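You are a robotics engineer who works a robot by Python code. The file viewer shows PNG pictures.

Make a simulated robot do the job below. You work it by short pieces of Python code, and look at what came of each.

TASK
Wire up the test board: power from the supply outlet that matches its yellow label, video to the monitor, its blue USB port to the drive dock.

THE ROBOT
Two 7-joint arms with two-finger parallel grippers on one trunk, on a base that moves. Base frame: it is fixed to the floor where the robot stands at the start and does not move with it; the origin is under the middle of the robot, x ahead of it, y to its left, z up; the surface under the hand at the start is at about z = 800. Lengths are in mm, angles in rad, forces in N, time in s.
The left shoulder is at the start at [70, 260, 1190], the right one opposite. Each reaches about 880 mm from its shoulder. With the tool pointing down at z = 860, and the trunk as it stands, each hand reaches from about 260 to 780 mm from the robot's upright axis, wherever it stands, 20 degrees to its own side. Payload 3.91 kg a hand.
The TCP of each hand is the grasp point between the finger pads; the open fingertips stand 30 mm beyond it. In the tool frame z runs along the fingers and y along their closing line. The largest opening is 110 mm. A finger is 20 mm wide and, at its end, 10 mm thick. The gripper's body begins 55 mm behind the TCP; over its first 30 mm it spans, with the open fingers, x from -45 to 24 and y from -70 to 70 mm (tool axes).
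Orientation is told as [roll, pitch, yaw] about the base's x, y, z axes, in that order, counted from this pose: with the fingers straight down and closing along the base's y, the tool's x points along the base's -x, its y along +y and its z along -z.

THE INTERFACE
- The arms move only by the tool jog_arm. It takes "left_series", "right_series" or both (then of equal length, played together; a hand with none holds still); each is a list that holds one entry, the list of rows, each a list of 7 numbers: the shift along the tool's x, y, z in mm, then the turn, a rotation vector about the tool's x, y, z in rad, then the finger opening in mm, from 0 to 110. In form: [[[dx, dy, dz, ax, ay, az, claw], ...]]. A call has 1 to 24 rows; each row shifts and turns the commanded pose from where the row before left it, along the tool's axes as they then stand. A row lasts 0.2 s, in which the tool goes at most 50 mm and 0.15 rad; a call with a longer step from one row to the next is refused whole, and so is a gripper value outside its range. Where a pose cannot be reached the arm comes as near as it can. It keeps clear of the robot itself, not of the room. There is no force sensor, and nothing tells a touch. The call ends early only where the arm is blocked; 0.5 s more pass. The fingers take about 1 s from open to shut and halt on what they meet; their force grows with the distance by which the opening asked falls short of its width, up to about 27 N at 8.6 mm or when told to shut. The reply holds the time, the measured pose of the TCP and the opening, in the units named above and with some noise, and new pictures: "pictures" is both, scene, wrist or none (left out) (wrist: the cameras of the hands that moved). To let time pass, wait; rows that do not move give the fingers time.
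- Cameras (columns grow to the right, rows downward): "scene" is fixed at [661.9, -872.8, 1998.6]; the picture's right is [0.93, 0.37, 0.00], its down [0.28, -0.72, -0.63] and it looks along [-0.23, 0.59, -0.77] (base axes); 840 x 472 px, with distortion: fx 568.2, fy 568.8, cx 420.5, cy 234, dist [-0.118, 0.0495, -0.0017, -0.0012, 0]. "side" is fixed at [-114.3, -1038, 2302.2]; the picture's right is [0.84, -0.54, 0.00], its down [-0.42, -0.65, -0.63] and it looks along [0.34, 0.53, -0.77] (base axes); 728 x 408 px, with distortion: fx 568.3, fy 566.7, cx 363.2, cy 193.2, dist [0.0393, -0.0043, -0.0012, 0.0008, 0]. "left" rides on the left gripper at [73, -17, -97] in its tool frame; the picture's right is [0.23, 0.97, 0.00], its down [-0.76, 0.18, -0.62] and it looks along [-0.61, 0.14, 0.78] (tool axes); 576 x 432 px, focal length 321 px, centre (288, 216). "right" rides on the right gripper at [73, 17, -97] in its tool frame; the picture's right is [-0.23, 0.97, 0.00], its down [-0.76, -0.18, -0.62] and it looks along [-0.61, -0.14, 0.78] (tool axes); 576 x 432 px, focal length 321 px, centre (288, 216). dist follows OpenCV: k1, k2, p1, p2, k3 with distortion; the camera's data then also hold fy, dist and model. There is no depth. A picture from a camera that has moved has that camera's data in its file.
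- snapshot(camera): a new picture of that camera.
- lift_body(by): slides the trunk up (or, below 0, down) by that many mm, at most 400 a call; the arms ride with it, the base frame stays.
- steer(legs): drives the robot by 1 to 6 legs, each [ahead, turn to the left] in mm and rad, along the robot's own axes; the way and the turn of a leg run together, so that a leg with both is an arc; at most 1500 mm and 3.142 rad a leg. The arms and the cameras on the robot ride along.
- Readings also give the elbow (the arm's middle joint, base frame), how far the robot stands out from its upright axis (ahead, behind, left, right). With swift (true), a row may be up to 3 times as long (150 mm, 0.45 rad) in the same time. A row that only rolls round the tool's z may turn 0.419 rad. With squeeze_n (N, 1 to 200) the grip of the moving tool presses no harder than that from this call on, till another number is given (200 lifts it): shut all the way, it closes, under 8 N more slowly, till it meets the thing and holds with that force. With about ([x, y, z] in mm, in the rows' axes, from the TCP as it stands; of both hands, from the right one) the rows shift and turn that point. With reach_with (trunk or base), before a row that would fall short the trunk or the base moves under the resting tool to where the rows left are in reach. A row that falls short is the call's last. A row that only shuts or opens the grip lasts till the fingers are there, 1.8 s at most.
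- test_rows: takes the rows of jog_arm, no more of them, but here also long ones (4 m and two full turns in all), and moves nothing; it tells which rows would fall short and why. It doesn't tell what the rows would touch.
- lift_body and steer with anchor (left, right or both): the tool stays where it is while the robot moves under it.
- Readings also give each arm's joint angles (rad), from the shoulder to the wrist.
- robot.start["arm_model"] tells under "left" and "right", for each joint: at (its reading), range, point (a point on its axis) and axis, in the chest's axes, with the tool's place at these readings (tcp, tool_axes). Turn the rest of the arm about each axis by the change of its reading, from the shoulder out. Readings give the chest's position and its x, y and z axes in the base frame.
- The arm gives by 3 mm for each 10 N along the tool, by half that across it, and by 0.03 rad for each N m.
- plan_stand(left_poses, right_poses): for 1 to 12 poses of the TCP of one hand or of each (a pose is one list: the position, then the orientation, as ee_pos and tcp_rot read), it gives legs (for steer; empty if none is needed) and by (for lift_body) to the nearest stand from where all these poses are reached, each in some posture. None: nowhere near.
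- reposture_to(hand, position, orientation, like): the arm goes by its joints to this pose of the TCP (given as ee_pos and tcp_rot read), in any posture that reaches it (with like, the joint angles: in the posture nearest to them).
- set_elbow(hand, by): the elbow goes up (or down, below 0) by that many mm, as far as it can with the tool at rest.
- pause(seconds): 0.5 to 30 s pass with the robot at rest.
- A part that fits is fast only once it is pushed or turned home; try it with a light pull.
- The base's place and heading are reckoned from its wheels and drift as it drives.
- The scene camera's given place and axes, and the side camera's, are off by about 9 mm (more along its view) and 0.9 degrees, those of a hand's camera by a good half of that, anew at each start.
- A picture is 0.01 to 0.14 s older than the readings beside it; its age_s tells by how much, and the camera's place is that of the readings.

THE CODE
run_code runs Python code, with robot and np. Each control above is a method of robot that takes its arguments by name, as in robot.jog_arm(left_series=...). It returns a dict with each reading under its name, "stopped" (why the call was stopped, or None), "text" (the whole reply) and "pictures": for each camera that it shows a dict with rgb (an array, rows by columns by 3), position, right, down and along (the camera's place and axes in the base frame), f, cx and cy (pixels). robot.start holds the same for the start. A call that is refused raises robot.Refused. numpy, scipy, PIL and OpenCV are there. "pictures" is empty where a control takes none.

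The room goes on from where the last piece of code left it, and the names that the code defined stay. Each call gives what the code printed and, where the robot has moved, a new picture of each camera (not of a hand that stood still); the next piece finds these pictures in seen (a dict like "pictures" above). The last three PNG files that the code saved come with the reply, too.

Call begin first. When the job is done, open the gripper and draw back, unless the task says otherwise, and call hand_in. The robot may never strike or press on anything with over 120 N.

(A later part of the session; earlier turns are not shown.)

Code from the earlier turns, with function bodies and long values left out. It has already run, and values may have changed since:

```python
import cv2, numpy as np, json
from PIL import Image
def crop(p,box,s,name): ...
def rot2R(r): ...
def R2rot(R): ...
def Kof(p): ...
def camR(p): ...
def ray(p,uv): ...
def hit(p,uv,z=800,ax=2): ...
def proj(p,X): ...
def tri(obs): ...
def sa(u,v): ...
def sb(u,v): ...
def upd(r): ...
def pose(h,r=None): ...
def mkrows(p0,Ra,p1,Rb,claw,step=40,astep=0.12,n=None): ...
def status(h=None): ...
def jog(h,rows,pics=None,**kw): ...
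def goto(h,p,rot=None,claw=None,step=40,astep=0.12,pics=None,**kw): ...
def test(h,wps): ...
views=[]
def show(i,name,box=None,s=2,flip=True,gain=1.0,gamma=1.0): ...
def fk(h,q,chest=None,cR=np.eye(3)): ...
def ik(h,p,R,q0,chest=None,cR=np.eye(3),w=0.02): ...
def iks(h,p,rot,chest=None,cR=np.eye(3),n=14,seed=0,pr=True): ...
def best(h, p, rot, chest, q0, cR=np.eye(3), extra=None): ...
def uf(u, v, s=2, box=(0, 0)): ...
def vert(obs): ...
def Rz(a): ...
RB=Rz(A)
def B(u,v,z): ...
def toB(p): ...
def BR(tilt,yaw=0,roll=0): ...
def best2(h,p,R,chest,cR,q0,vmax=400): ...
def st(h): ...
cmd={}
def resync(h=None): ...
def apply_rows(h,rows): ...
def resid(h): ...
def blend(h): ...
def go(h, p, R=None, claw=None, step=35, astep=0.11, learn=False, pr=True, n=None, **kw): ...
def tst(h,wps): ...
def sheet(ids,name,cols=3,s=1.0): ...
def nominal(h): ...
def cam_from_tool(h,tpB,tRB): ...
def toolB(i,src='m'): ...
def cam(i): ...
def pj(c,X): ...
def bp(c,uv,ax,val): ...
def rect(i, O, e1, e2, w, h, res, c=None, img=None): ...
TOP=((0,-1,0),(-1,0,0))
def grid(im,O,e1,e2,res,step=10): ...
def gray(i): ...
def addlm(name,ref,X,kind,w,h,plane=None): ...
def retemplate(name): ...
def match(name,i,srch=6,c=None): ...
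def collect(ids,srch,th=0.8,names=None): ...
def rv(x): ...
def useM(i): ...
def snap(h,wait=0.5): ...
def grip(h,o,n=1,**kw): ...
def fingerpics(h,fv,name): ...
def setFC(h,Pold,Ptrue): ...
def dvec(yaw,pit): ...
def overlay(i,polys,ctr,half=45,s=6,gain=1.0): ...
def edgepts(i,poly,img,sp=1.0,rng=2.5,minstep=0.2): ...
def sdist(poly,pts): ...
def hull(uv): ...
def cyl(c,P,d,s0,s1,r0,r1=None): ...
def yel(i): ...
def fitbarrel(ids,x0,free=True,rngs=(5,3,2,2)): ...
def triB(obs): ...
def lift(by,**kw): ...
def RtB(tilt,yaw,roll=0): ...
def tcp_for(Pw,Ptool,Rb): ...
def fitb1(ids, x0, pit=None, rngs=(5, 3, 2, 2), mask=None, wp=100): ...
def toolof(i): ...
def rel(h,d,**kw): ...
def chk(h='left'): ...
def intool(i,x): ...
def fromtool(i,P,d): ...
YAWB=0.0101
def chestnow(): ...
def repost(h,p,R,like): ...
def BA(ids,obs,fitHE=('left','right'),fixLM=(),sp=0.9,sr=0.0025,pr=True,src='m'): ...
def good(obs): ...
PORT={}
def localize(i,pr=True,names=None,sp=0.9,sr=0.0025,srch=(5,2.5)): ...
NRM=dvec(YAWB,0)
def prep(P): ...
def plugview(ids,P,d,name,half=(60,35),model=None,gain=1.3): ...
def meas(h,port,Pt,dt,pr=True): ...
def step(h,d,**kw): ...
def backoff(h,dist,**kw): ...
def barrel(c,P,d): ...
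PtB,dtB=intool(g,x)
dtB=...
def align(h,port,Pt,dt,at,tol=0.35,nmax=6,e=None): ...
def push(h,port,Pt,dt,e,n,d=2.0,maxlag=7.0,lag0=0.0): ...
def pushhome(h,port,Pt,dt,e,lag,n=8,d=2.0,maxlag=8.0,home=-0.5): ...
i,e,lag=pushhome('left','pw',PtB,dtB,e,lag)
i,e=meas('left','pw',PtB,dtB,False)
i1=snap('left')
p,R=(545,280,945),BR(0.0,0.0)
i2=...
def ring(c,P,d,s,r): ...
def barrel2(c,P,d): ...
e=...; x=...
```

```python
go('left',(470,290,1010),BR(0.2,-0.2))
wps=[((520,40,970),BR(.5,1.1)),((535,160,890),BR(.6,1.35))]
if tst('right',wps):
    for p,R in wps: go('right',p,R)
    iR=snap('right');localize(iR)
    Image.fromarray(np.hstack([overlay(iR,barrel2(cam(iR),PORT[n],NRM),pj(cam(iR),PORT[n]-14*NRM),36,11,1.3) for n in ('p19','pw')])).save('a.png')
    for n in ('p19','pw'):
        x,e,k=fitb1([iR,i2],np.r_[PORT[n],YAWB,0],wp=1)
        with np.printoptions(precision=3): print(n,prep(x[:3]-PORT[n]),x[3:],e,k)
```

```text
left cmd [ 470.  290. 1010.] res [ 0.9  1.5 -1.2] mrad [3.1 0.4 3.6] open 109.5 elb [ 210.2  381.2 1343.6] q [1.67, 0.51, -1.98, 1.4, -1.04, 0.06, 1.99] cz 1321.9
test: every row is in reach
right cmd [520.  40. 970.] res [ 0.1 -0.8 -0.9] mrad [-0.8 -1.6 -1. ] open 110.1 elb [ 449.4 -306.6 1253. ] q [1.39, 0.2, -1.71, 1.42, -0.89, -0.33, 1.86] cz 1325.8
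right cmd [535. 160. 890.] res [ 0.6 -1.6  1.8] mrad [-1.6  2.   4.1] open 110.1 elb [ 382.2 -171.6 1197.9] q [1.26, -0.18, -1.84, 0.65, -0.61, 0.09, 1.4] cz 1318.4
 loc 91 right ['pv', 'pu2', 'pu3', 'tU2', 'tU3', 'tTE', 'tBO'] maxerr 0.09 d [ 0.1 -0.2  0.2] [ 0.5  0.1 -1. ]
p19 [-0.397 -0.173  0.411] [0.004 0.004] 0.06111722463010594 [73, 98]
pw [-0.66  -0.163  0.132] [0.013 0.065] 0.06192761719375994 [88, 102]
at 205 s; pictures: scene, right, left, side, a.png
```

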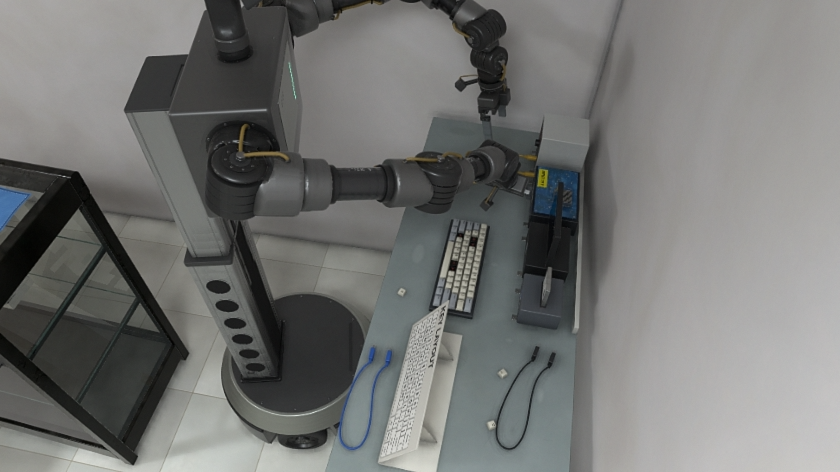

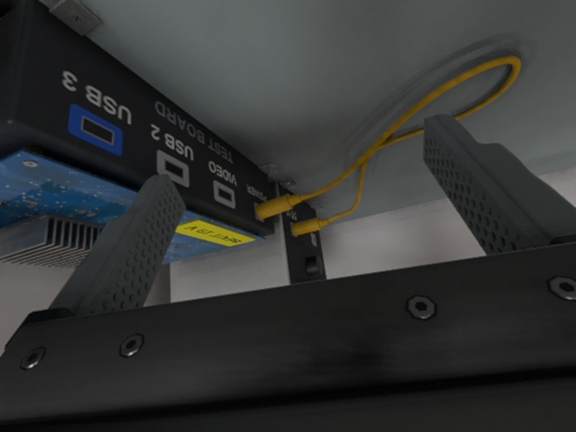

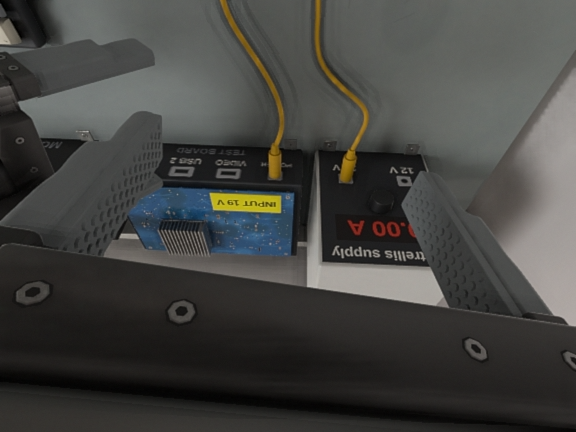

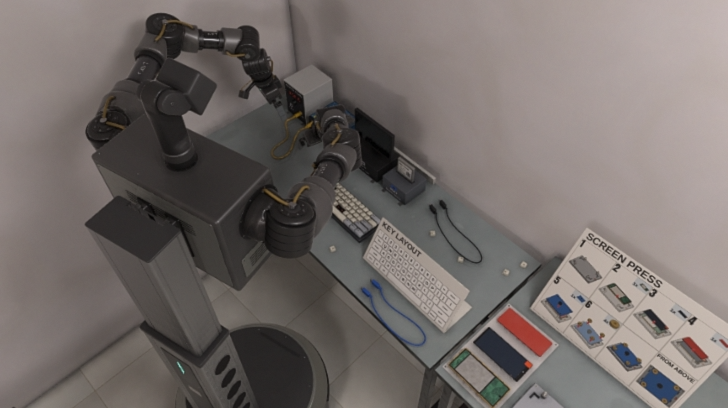

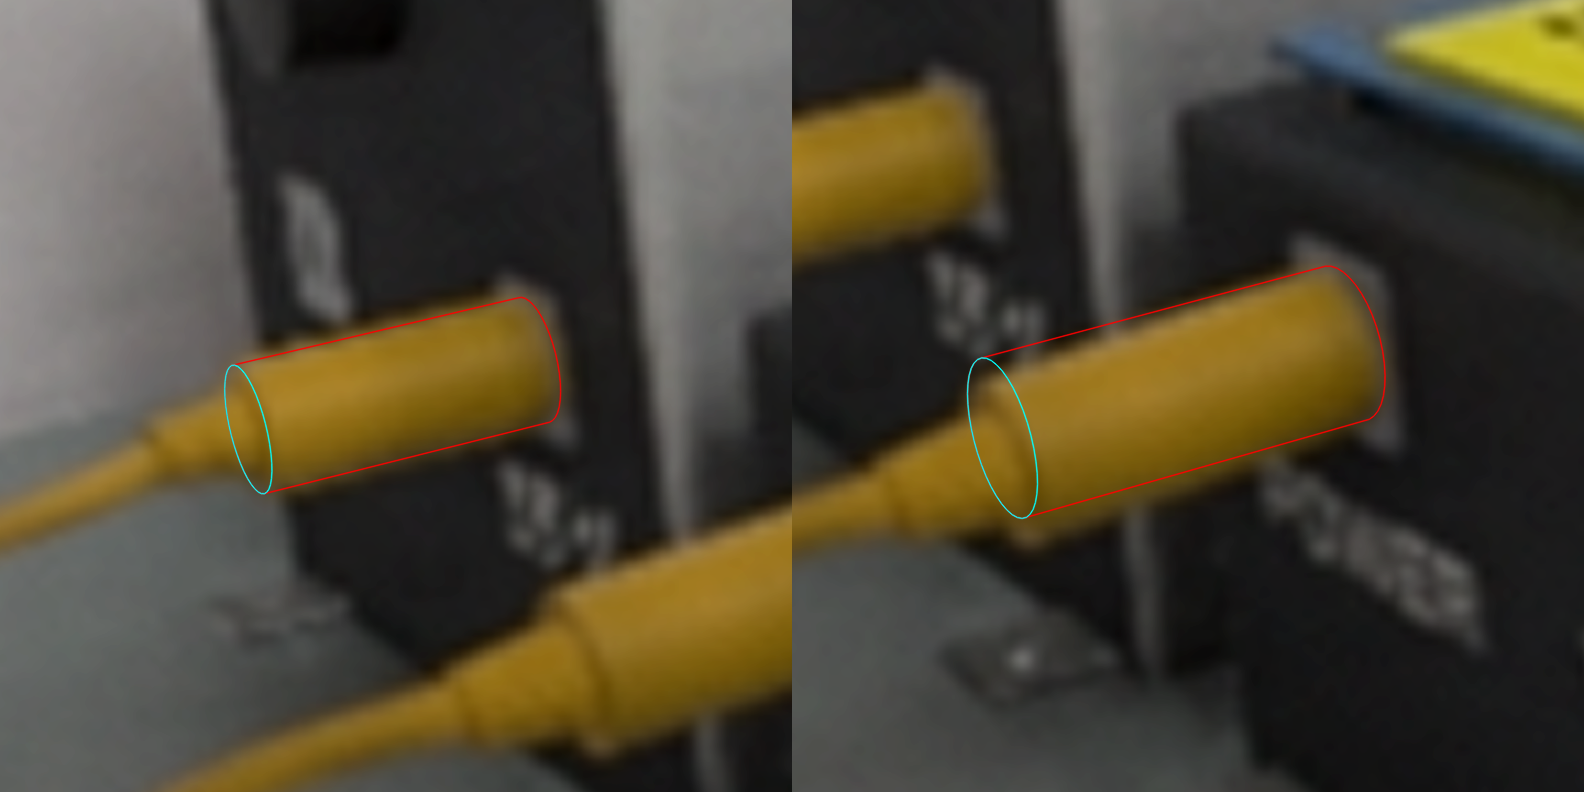

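```python
print([(k,views[k]['hand']) for k in range(85,92)])
k=87
Pn=PORT['pw']+np.array([-0.35,0,-0.15]);dn=dvec(YAWB+0.01,0.062)
x=fromtool(k,PtB,dtB)
ims=[overlay(k,barrel2(cam(k),Pn,dn),(298,170),40,10,1.6),overlay(k,barrel2(cam(k),x[:3],dvec(x[3],x[4])),(298,170),40,10,1.6)]
Image.fromarray(np.hstack(ims)).save('a.png')
```

```text
[(85, 'left'), (86, 'left'), (87, 'left'), (88, 'left'), (89, 'left'), (90, 'left'), (91, 'right')]
at 205 s; pictures: a.png
```

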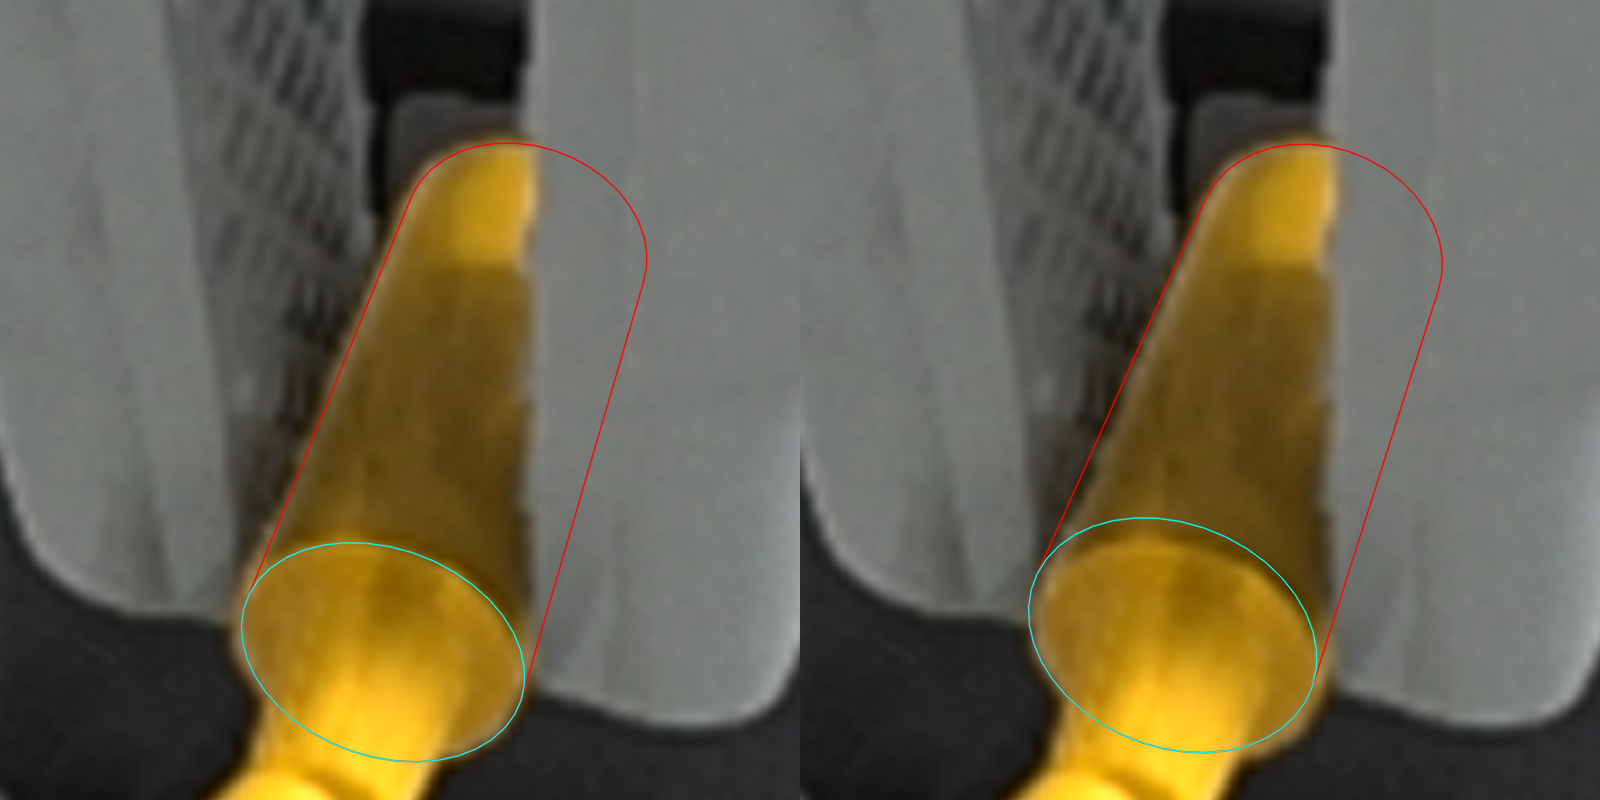

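```python
go('right',(535,100,890),BR(.6,1.3))
RG=BR(0.50,YAWB+0.005);G=Pn-17*dn
TG=tcp_for(G,(0,0,24.5),RG);print(TG)
up=-(RB.T@RG)[:,2]
if tst('left',[(TG+up*60,RG),(TG,RG)]):
    go('left',TG+up*60,RG,claw=26)
    go('left',TG+up*18,RG,step=12)
    i=snap('left');localize(i);tp,tR=toolof(i);d=TG+up*18-tp;print(d)
    rel('left',d-up*18,step=6)
    i=snap('left');localize(i);tp,tR=toolof(i);d=TG-tp;print(d)
    if np.abs(d).max()>0.6:
        rel('left',0.8*d);i=snap('left');localize(i);tp,tR=toolof(i);d=TG-tp;print(d)
    plugview([i],Pn,dn,'a.png',model=barrel2)
```

```text
right cmd [535. 100. 890.] res [ 3.  -1.5  1.7] mrad [-4.3 -0.5  1.9] open 110.1 elb [ 419.6 -250.4 1195. ] q [1.25, 0.05, -1.77, 1.0, -0.62, -0.1, 1.45] cz 1319.1
[580.  274.2 864.6]
test: every row is in reach
left cmd [551.3 273.8 917.3] res [-1.1 -1.  -0.5] mrad [5.3 0.1 1.8] open 26.4 elb [ 229.8  357.1 1254. ] q [1.43, 0.42, -1.95, 1.19, -0.68, -0.21, 2.05] cz 1316.1
left cmd [571.4 274.1 880.4] res [ 0.2  0.6 -0.1] mrad [5.3 0.1 1.8] open 26.4 elb [ 242.7  320.8 1223.7] q [1.35, 0.32, -1.96, 0.95, -0.62, -0.13, 1.97] cz 1316.1
 loc 92 left ['p12', 'pv', 'pu2', 't12', 'tVI', 'tU2', 'tTE', 'tBO', 't12a'] maxerr 0.07 d [-0.  -0.5  1. ] [-0.4 -0.3  1.7]
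[-0.5 -0.4 -1. ]
left cmd [579.5 273.9 863.6] res [-0.3 -0.6  0.5] mrad [ 5.3 -2.9  0.8] open 26.4 elb [ 247.1  307.1 1210.1] q [1.31, 0.28, -1.96, 0.85, -0.59, -0.09, 1.94] cz 1316.1
 loc 93 left ['p12', 'pv', 'pu2', 't12', 'tVI', 'tU2', 'tTE', 'tBO', 't12a'] maxerr 0.12 d [-1.   0.8 -0.3] [-0.4 -0.3  0.5]
[1.8 0.5 0.8]
left cmd [580.9 274.3 864.3] res [ 0.4 -0.7 -0.3] mrad [ 4.4 -0.9  0.3] open 26.4 elb [ 252.2  307.2 1211.1] q [1.31, 0.27, -1.96, 0.83, -0.59, -0.08, 1.94] cz 1316.1
 loc 94 left ['p12', 'pv', 'pu2', 't12', 'tVI', 'tU2', 'tTE', 'tBO', 't12a'] maxerr 0.11 d [-1.3  0.6  0.4] [-0.6 -0.3  0.4]
[-0.   0.1  0.3]
at 213 s; pictures: scene, right, left, side, a.png
```

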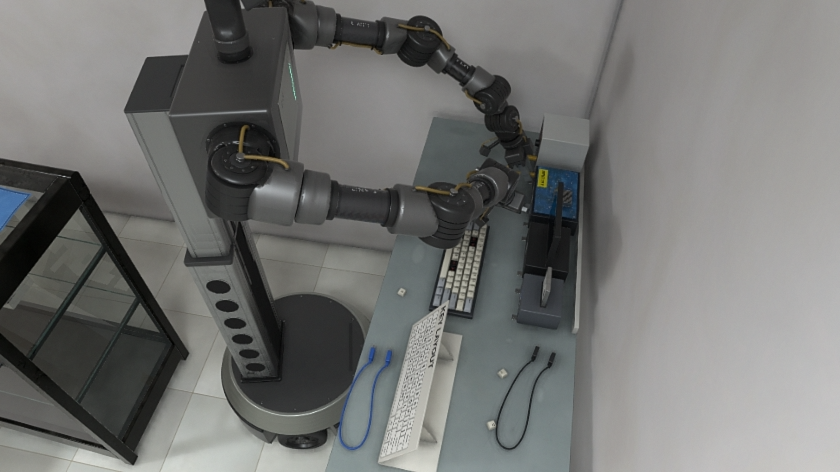

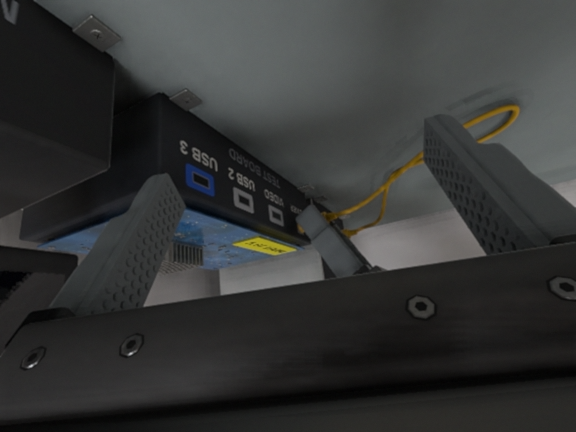

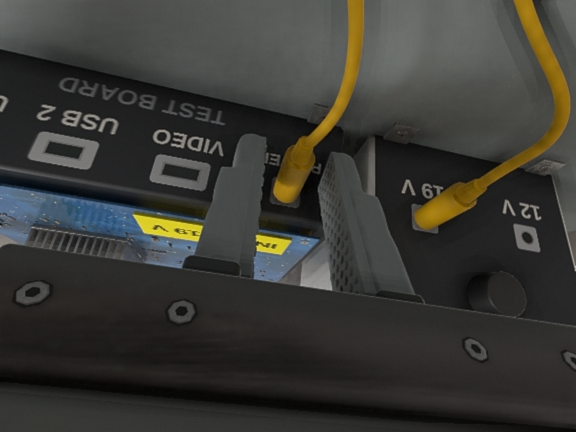

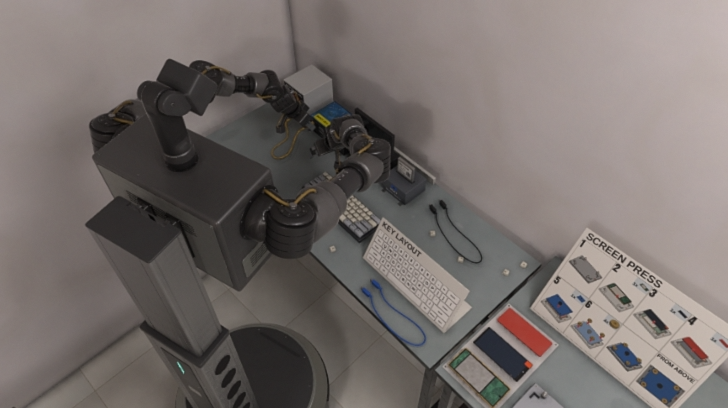

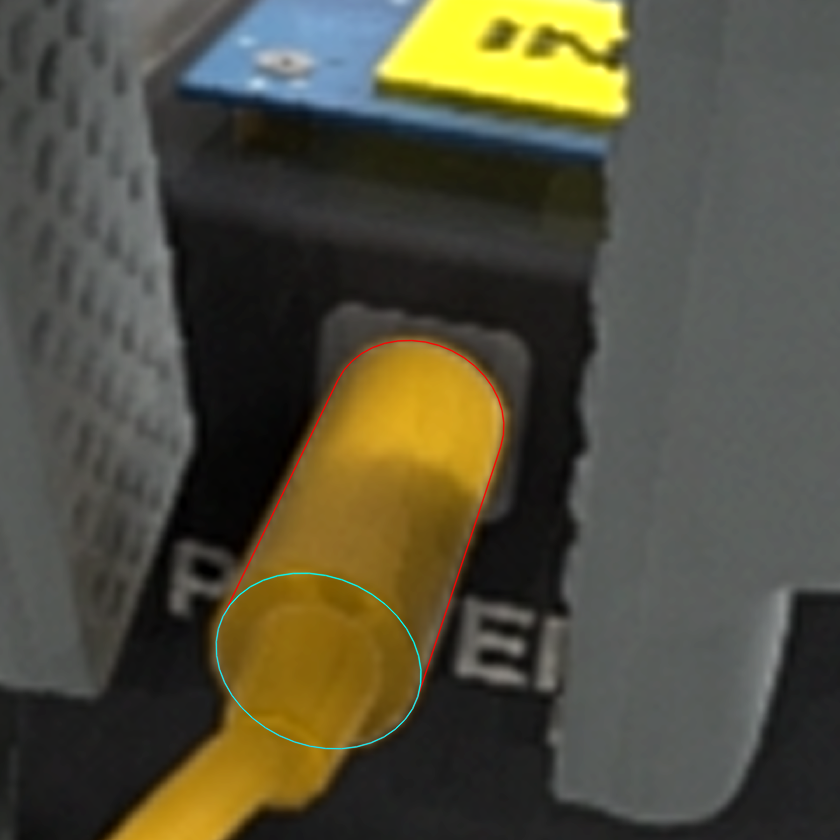

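```python
PtC,dtC=intool(i,np.r_[Pn,YAWB+0.01,0.062])
grip('left',0);i,e=meas('left','pw',PtC,dtC,False)
def turn_about(h,Ptool,rvecB,**kw):
    p,R=cmd[h];c=p+R@np.array(Ptool,float);dR=rv(RB@np.array(rvecB,float));R2=dR@R
    return go(h,toB(c-R2@np.array(Ptool,float)),R2,pr=False,**kw)
step('left',[2,0,0])
for k in range(2):
    turn_about('left',PtC+3*dtC,[0,0.028,0],n=2);i,e=meas('left','pw',PtC,dtC,False)
x=fromtool(i,PtC,dtC);plugview([i],x[:3],dvec(x[3],x[4]),'a.png',model=barrel2)
```

```text
left opening 10.3
  shoulder-port [-0.19  0.22 -0.32] yaw 0.011 pit 0.063 nLM 10 meas-cmd [ 0.53 -0.44 -0.57]
  shoulder-port [-0.11  0.21 -0.2 ] yaw 0.008 pit 0.034 nLM 10 meas-cmd [-2.24  0.18 -0.95]
  shoulder-port [-0.03  0.22 -0.04] yaw 0.006 pit 0.005 nLM 10 meas-cmd [-2.88 -0.73  0.19]
at 217 s; pictures: scene, left, side, a.png
```

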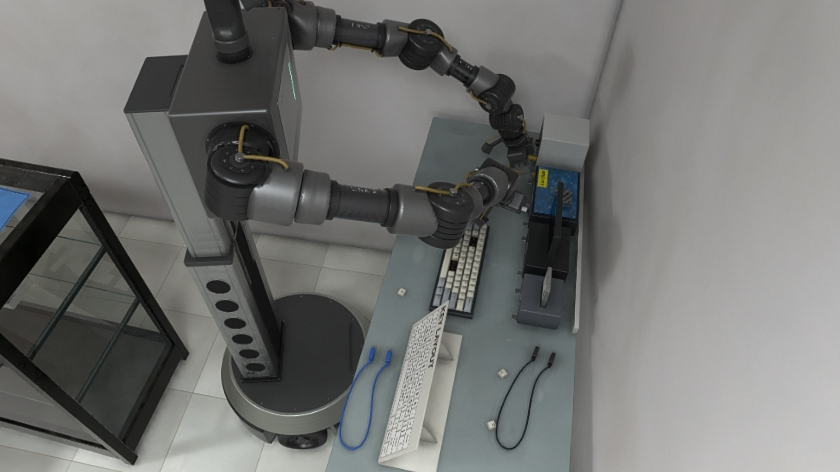

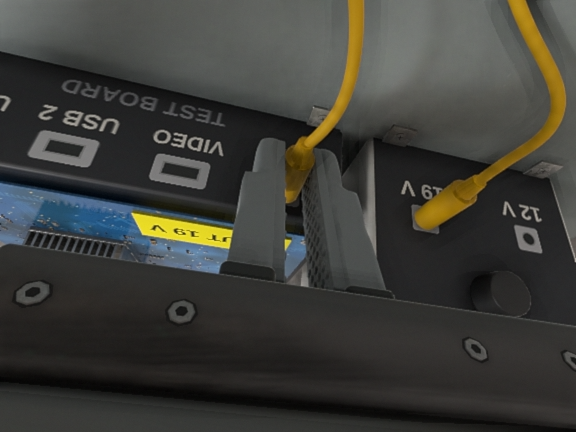

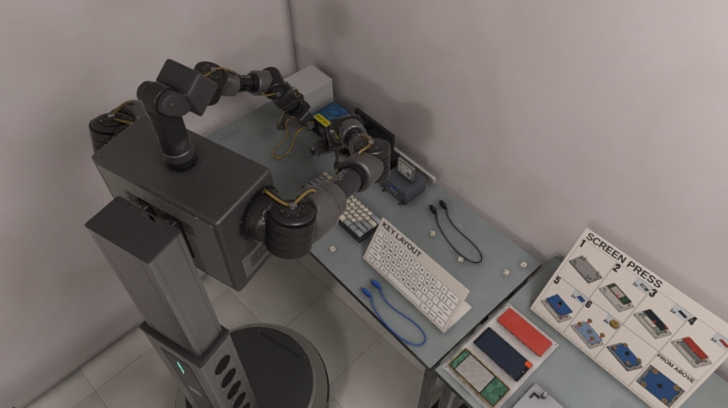

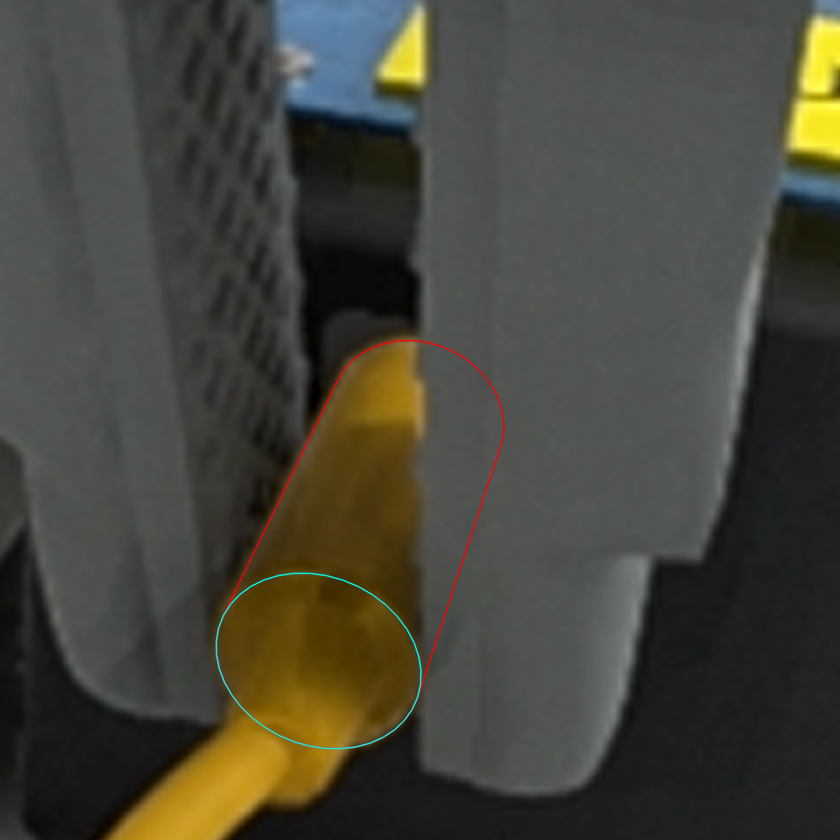

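```python
step('left',[4,0,0],step=2);i,e=meas('left','pw',PtC,dtC,False)
step('left',[-6.3,0,0],step=2);i,e=meas('left','pw',PtC,dtC,False)
step('left',[-2,0,0],step=2);i,e=meas('left','pw',PtC,dtC,False)
step('left',[2.2,0,0],step=2)
grip('left',22)
backoff('left',35)
rel('left',[-35,0,30],step=15,claw=90)
i1=snap('left');localize(i1);iR=snap('right');localize(iR)
Image.fromarray(np.vstack([np.hstack([overlay(i,barrel2(cam(i),PORT[n],NRM),pj(cam(i),PORT[n]-14*NRM),32,9,1.3) for n in ('p19','pw')]) for i in (i1,iR)])).save('a.png')
```

```text
shoulder-port [ 0.13  0.2  -0.  ] yaw 0.008 pit -0.004 nLM 10 meas-cmd [-6.49 -0.83  0.39]
  shoulder-port [ 0.15  0.13 -0.05] yaw 0.012 pit 0.006 nLM 10 meas-cmd [-0.42 -0.93  0.09]
  shoulder-port [ 0.12  0.1  -0.07] yaw 0.013 pit 0.010 nLM 10 meas-cmd [ 1.47 -0.99 -0.01]
left opening 21.5
left cmd [567.  274.  897.6] res [ 2.3 -0.8 -0.4] mrad [ 1.  -2.   4.8] open 21.5 elb [ 250.4  321.5 1240.4] q [1.39, 0.31, -1.96, 0.96, -0.7, -0.09, 2.0] cz 1318.4
left cmd [532.  274.  927.6] res [-0.4 -0.6  0.6] mrad [ 2.8 -1.9  5.6] open 89.7 elb [ 222.1  365.2 1263.3] q [1.45, 0.45, -1.92, 1.25, -0.77, -0.21, 2.08] cz 1318.4
 loc 101 left ['p12', 'pv', 'pu2', 'pu3', 't12', 'tVI', 'tU2', 'tU3', 'tTE', 'tBO', 'lL', 'c5', 't12a'] maxerr 0.10 d [-0.8  0.7  0.6] [-2.3  1.2 -0.4]
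 loc 102 right ['pv', 'pu2', 'pu3', 'tU3'] maxerr 0.06 d [-0.7 -0.4 -0.4] [-0.2  0.6  1.4]
at 229 s; pictures: scene, left, side, a.png
```

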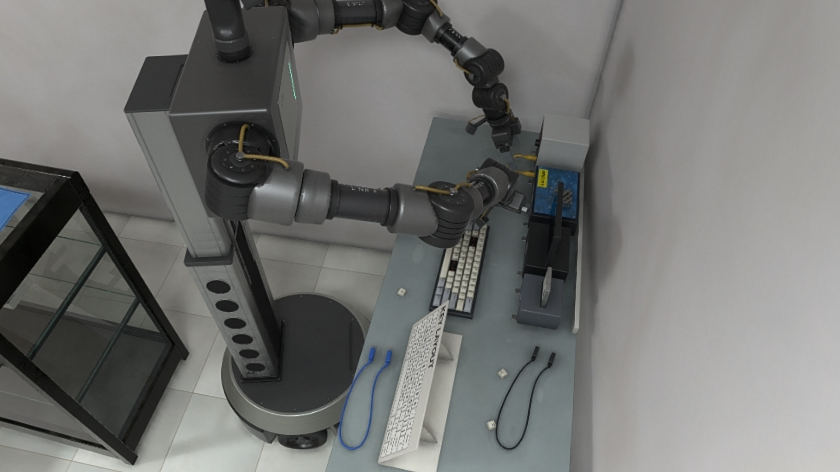

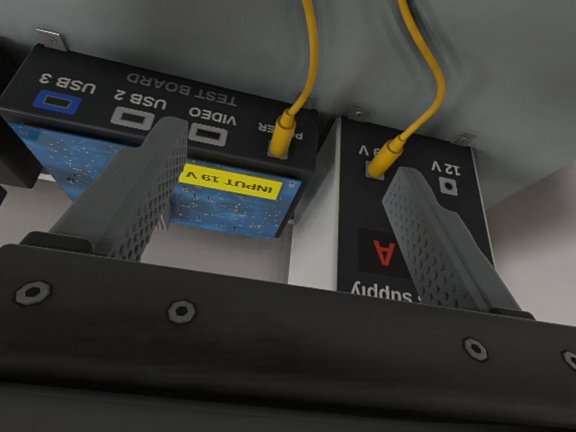

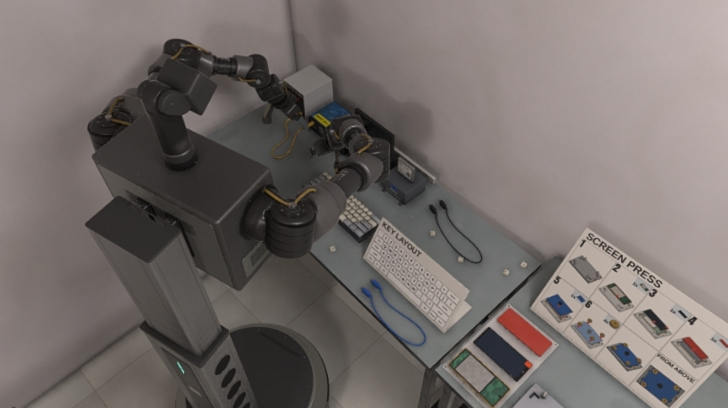

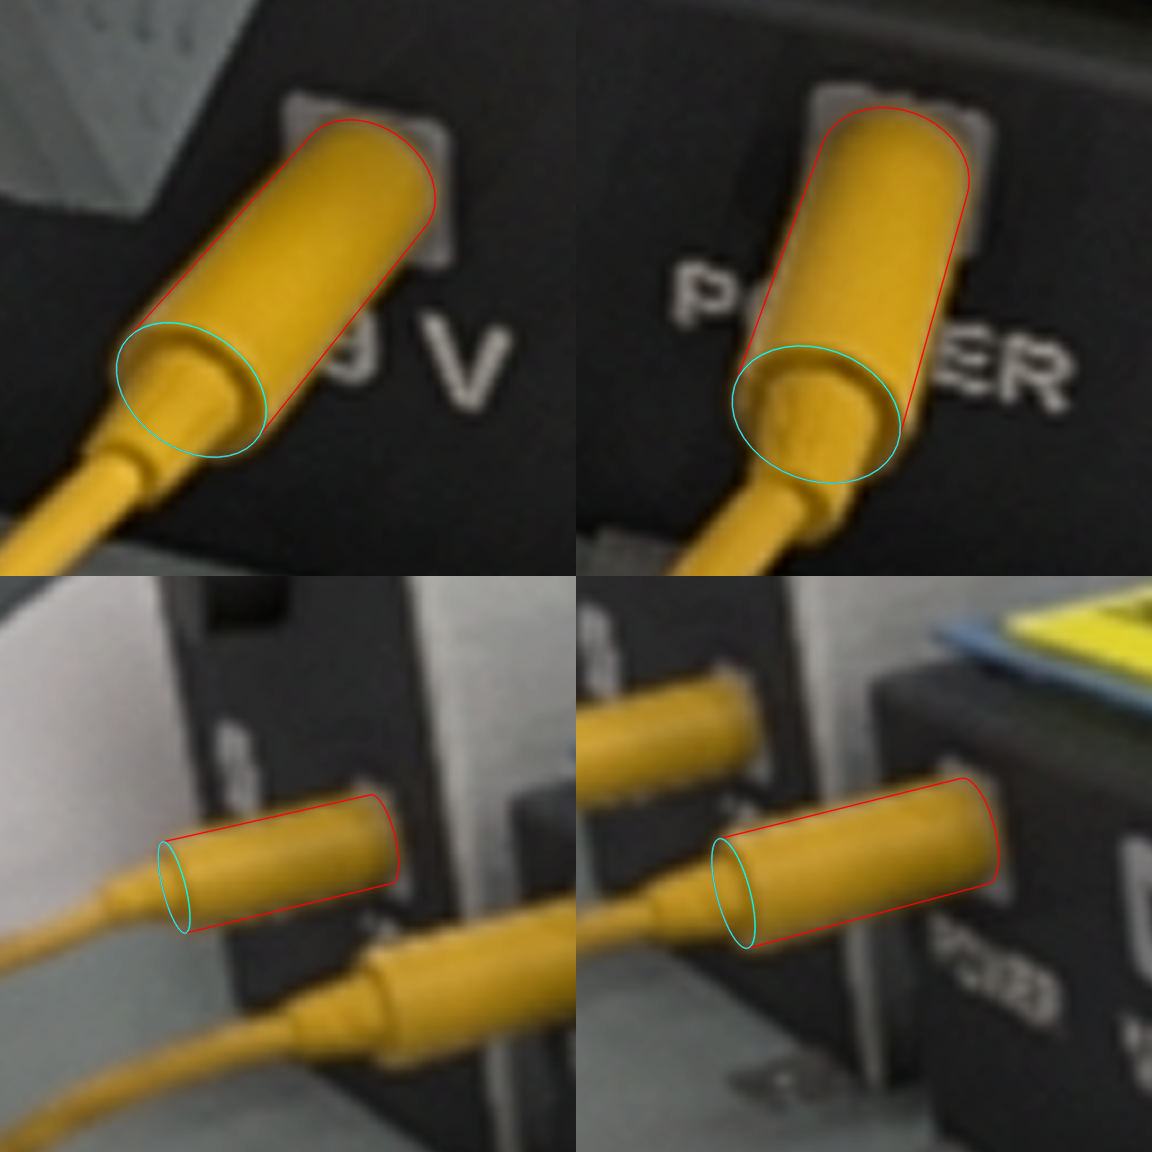

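```python
go('left',(470,250,1080),BR(0.1,-0.3))
wps=[((530,20,980),BR(.4,1.1)),((560,-200,1040),BR(.1,0.8)),((600,-300,1030),BR(0,0.6))]
ks=[]
if tst('right',wps):
    for p,R in wps: go('right',p,R,learn=True)
    ks.append(snap('right'));show(ks[-1],'a.png')
    O=(630,-370,804);Image.fromarray(grid(rect(ks[-1],O,*TOP,440,280,0.3),O,*TOP,0.3,20)).save('b.png')
```

```text
left cmd [ 470.  250. 1080.] res [ 0.2  3.2 -0.5] mrad [-0.9 -2.9  0. ] open 89.7 elb [ 232.9  352.1 1386.7] q [1.78, 0.41, -1.93, 1.38, -1.24, 0.21, 1.95] cz 1322.4
test: every row is in reach
right cmd [530.  20. 980.] res [ 2.8 -1.2 -3.5] mrad [ 1.3  0.4 -0.6] open 110.1 elb [ 449.5 -305.7 1262.4] q [1.44, 0.2, -1.69, 1.37, -1.02, -0.23, 1.87] cz 1317.8
right cmd [ 560. -200. 1040.] res [ 0.4 -0.6 -1.8] mrad [2.1 3.6 0.4] open 110.1 elb [ 452.5 -433.8 1360.4] q [1.72, 0.54, -1.9, 1.61, -1.23, 0.07, 2.13] cz 1320.7
right cmd [ 600. -300. 1030.] res [-2.5 -0.3 -1.6] mrad [-2.3  3.3 -2. ] open 110.1 elb [ 441.8 -466.5 1360.6] q [1.75, 0.63, -2.03, 1.42, -1.25, 0.2, 2.06] cz 1316.3
at 236 s; pictures: scene, right, left, side, a.png, b.png
```

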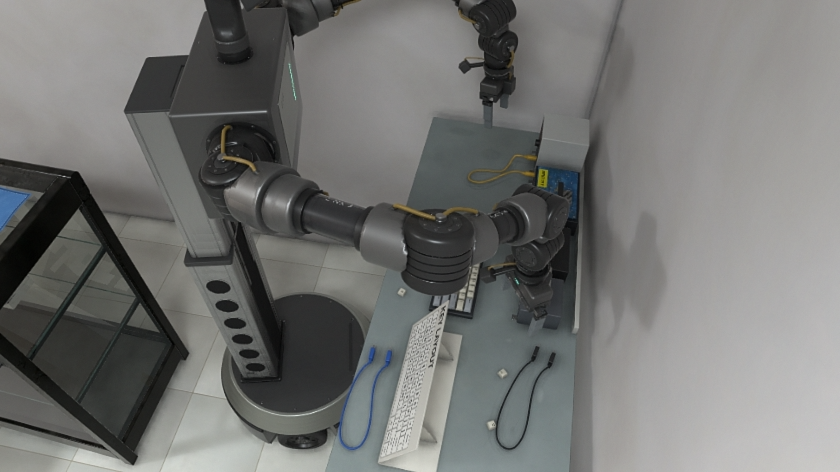

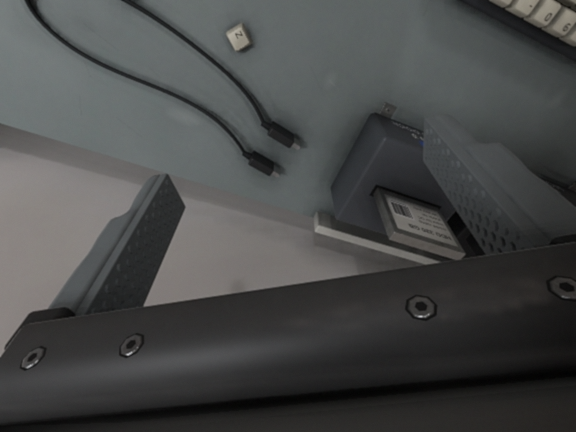

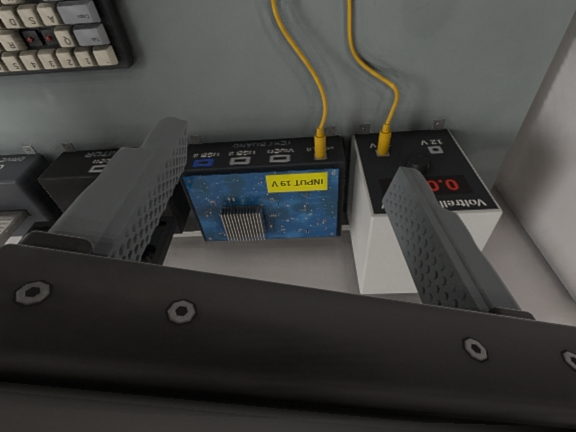

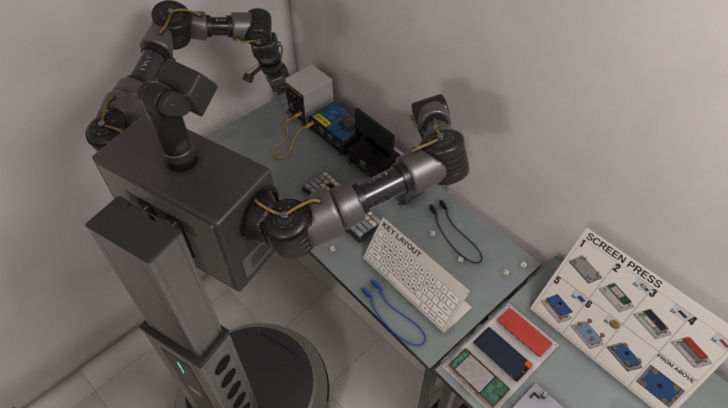

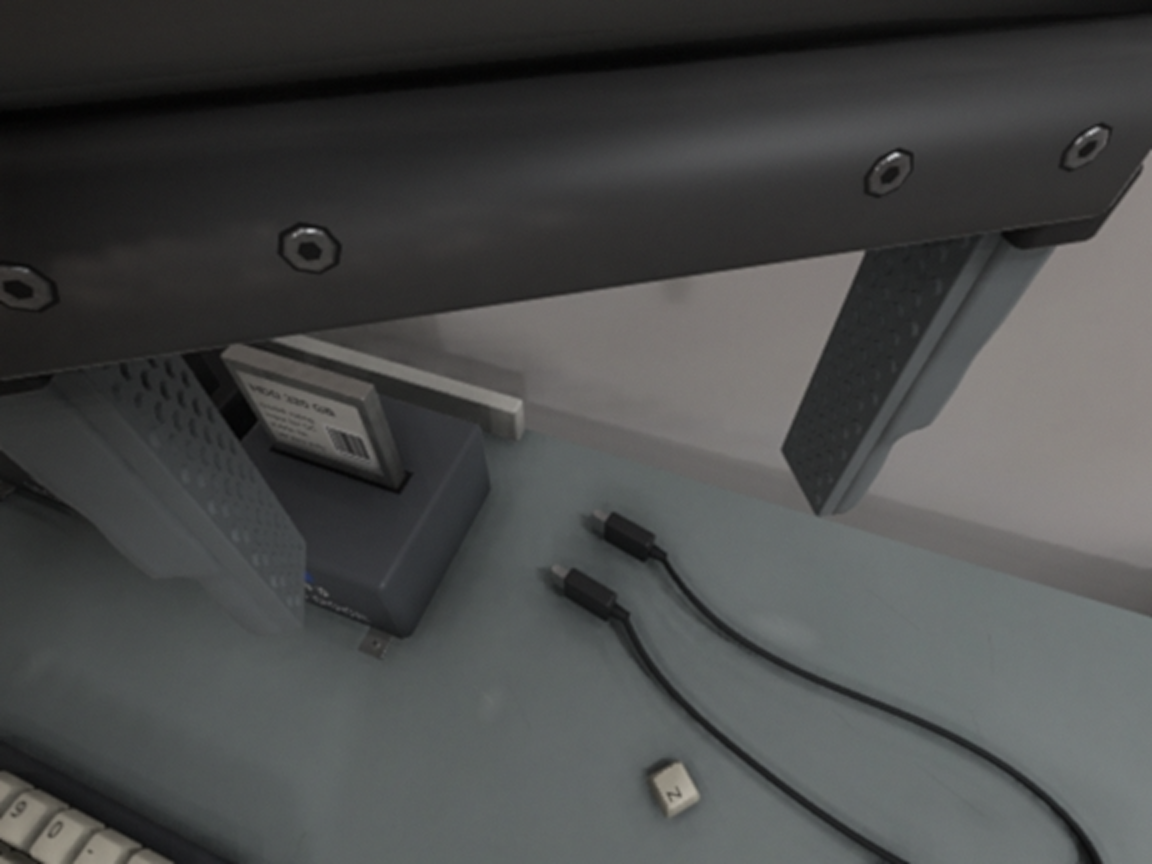

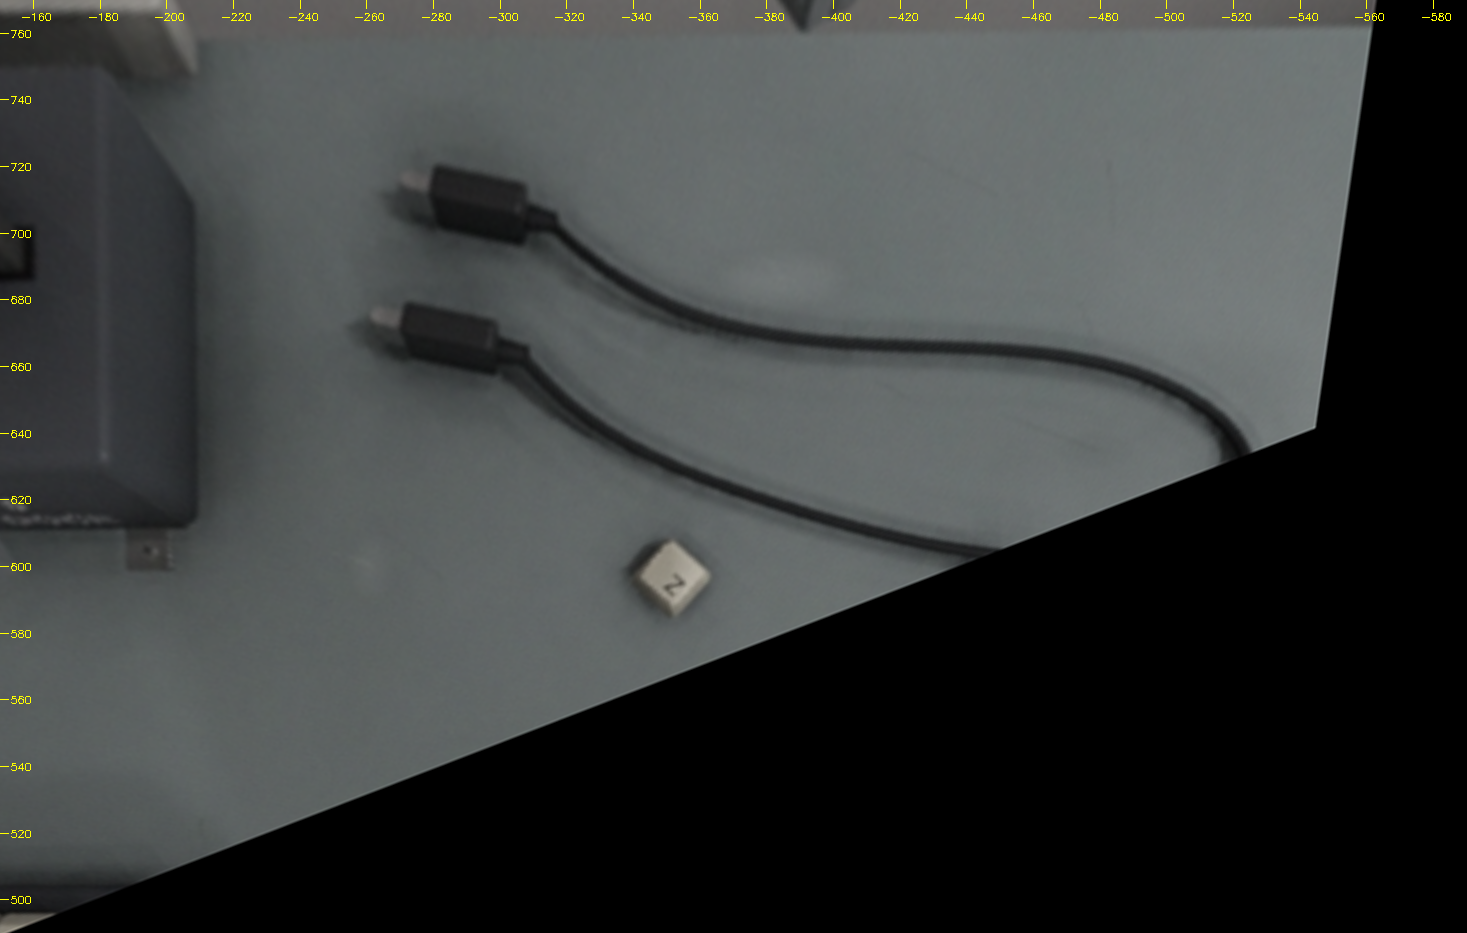

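```python
for p,R in [((635,-300,905),BR(0.25,0.3)),((645,-310,885),BR(0.15,1.1)),((630,-420,960),BR(0.0,0.5))]:
    if tst('right',[(p,R)]):
        go('right',p,R,learn=True);ks.append(snap('right'))
Image.fromarray(np.hstack([overlay(i,[],pj(cam(i),(688,-285,806)),60,7,1.8) for i in ks[1:3]])).save('a.png')
O=(660,-420,804);Image.fromarray(grid(rect(ks[-1],O,*TOP,380,240,0.3),O,*TOP,0.3,20)).save('b.png')
```

```text
test: every row is in reach
right cmd [ 635. -300.  905.] res [-1.4  2.   3.4] mrad [ 0.   3.2 -4.8] open 110.1 elb [ 441.4 -478.7 1278.1] q [1.48, 0.66, -2.01, 1.35, -0.88, -0.12, 2.27] cz 1319.6
test: every row is in reach
right cmd [ 645. -310.  885.] res [-2.8 -1.7 -2.8] mrad [0.9 4.  1.6] open 110.1 elb [ 443.8 -445.1 1273.5] q [1.48, 0.57, -2.18, 1.09, -0.79, 0.25, 1.41] cz 1319.5
test: every row is in reach
right cmd [ 630. -420.  960.] res [ 0.  -0.9 -2.8] mrad [-2.6 -3.7 -1. ] open 110.1 elb [ 428.7 -511.5 1316.6] q [1.61, 0.76, -2.09, 1.18, -1.12, 0.21, 1.82] cz 1319.3
at 243 s; pictures: scene, right, side, a.png, b.png
```

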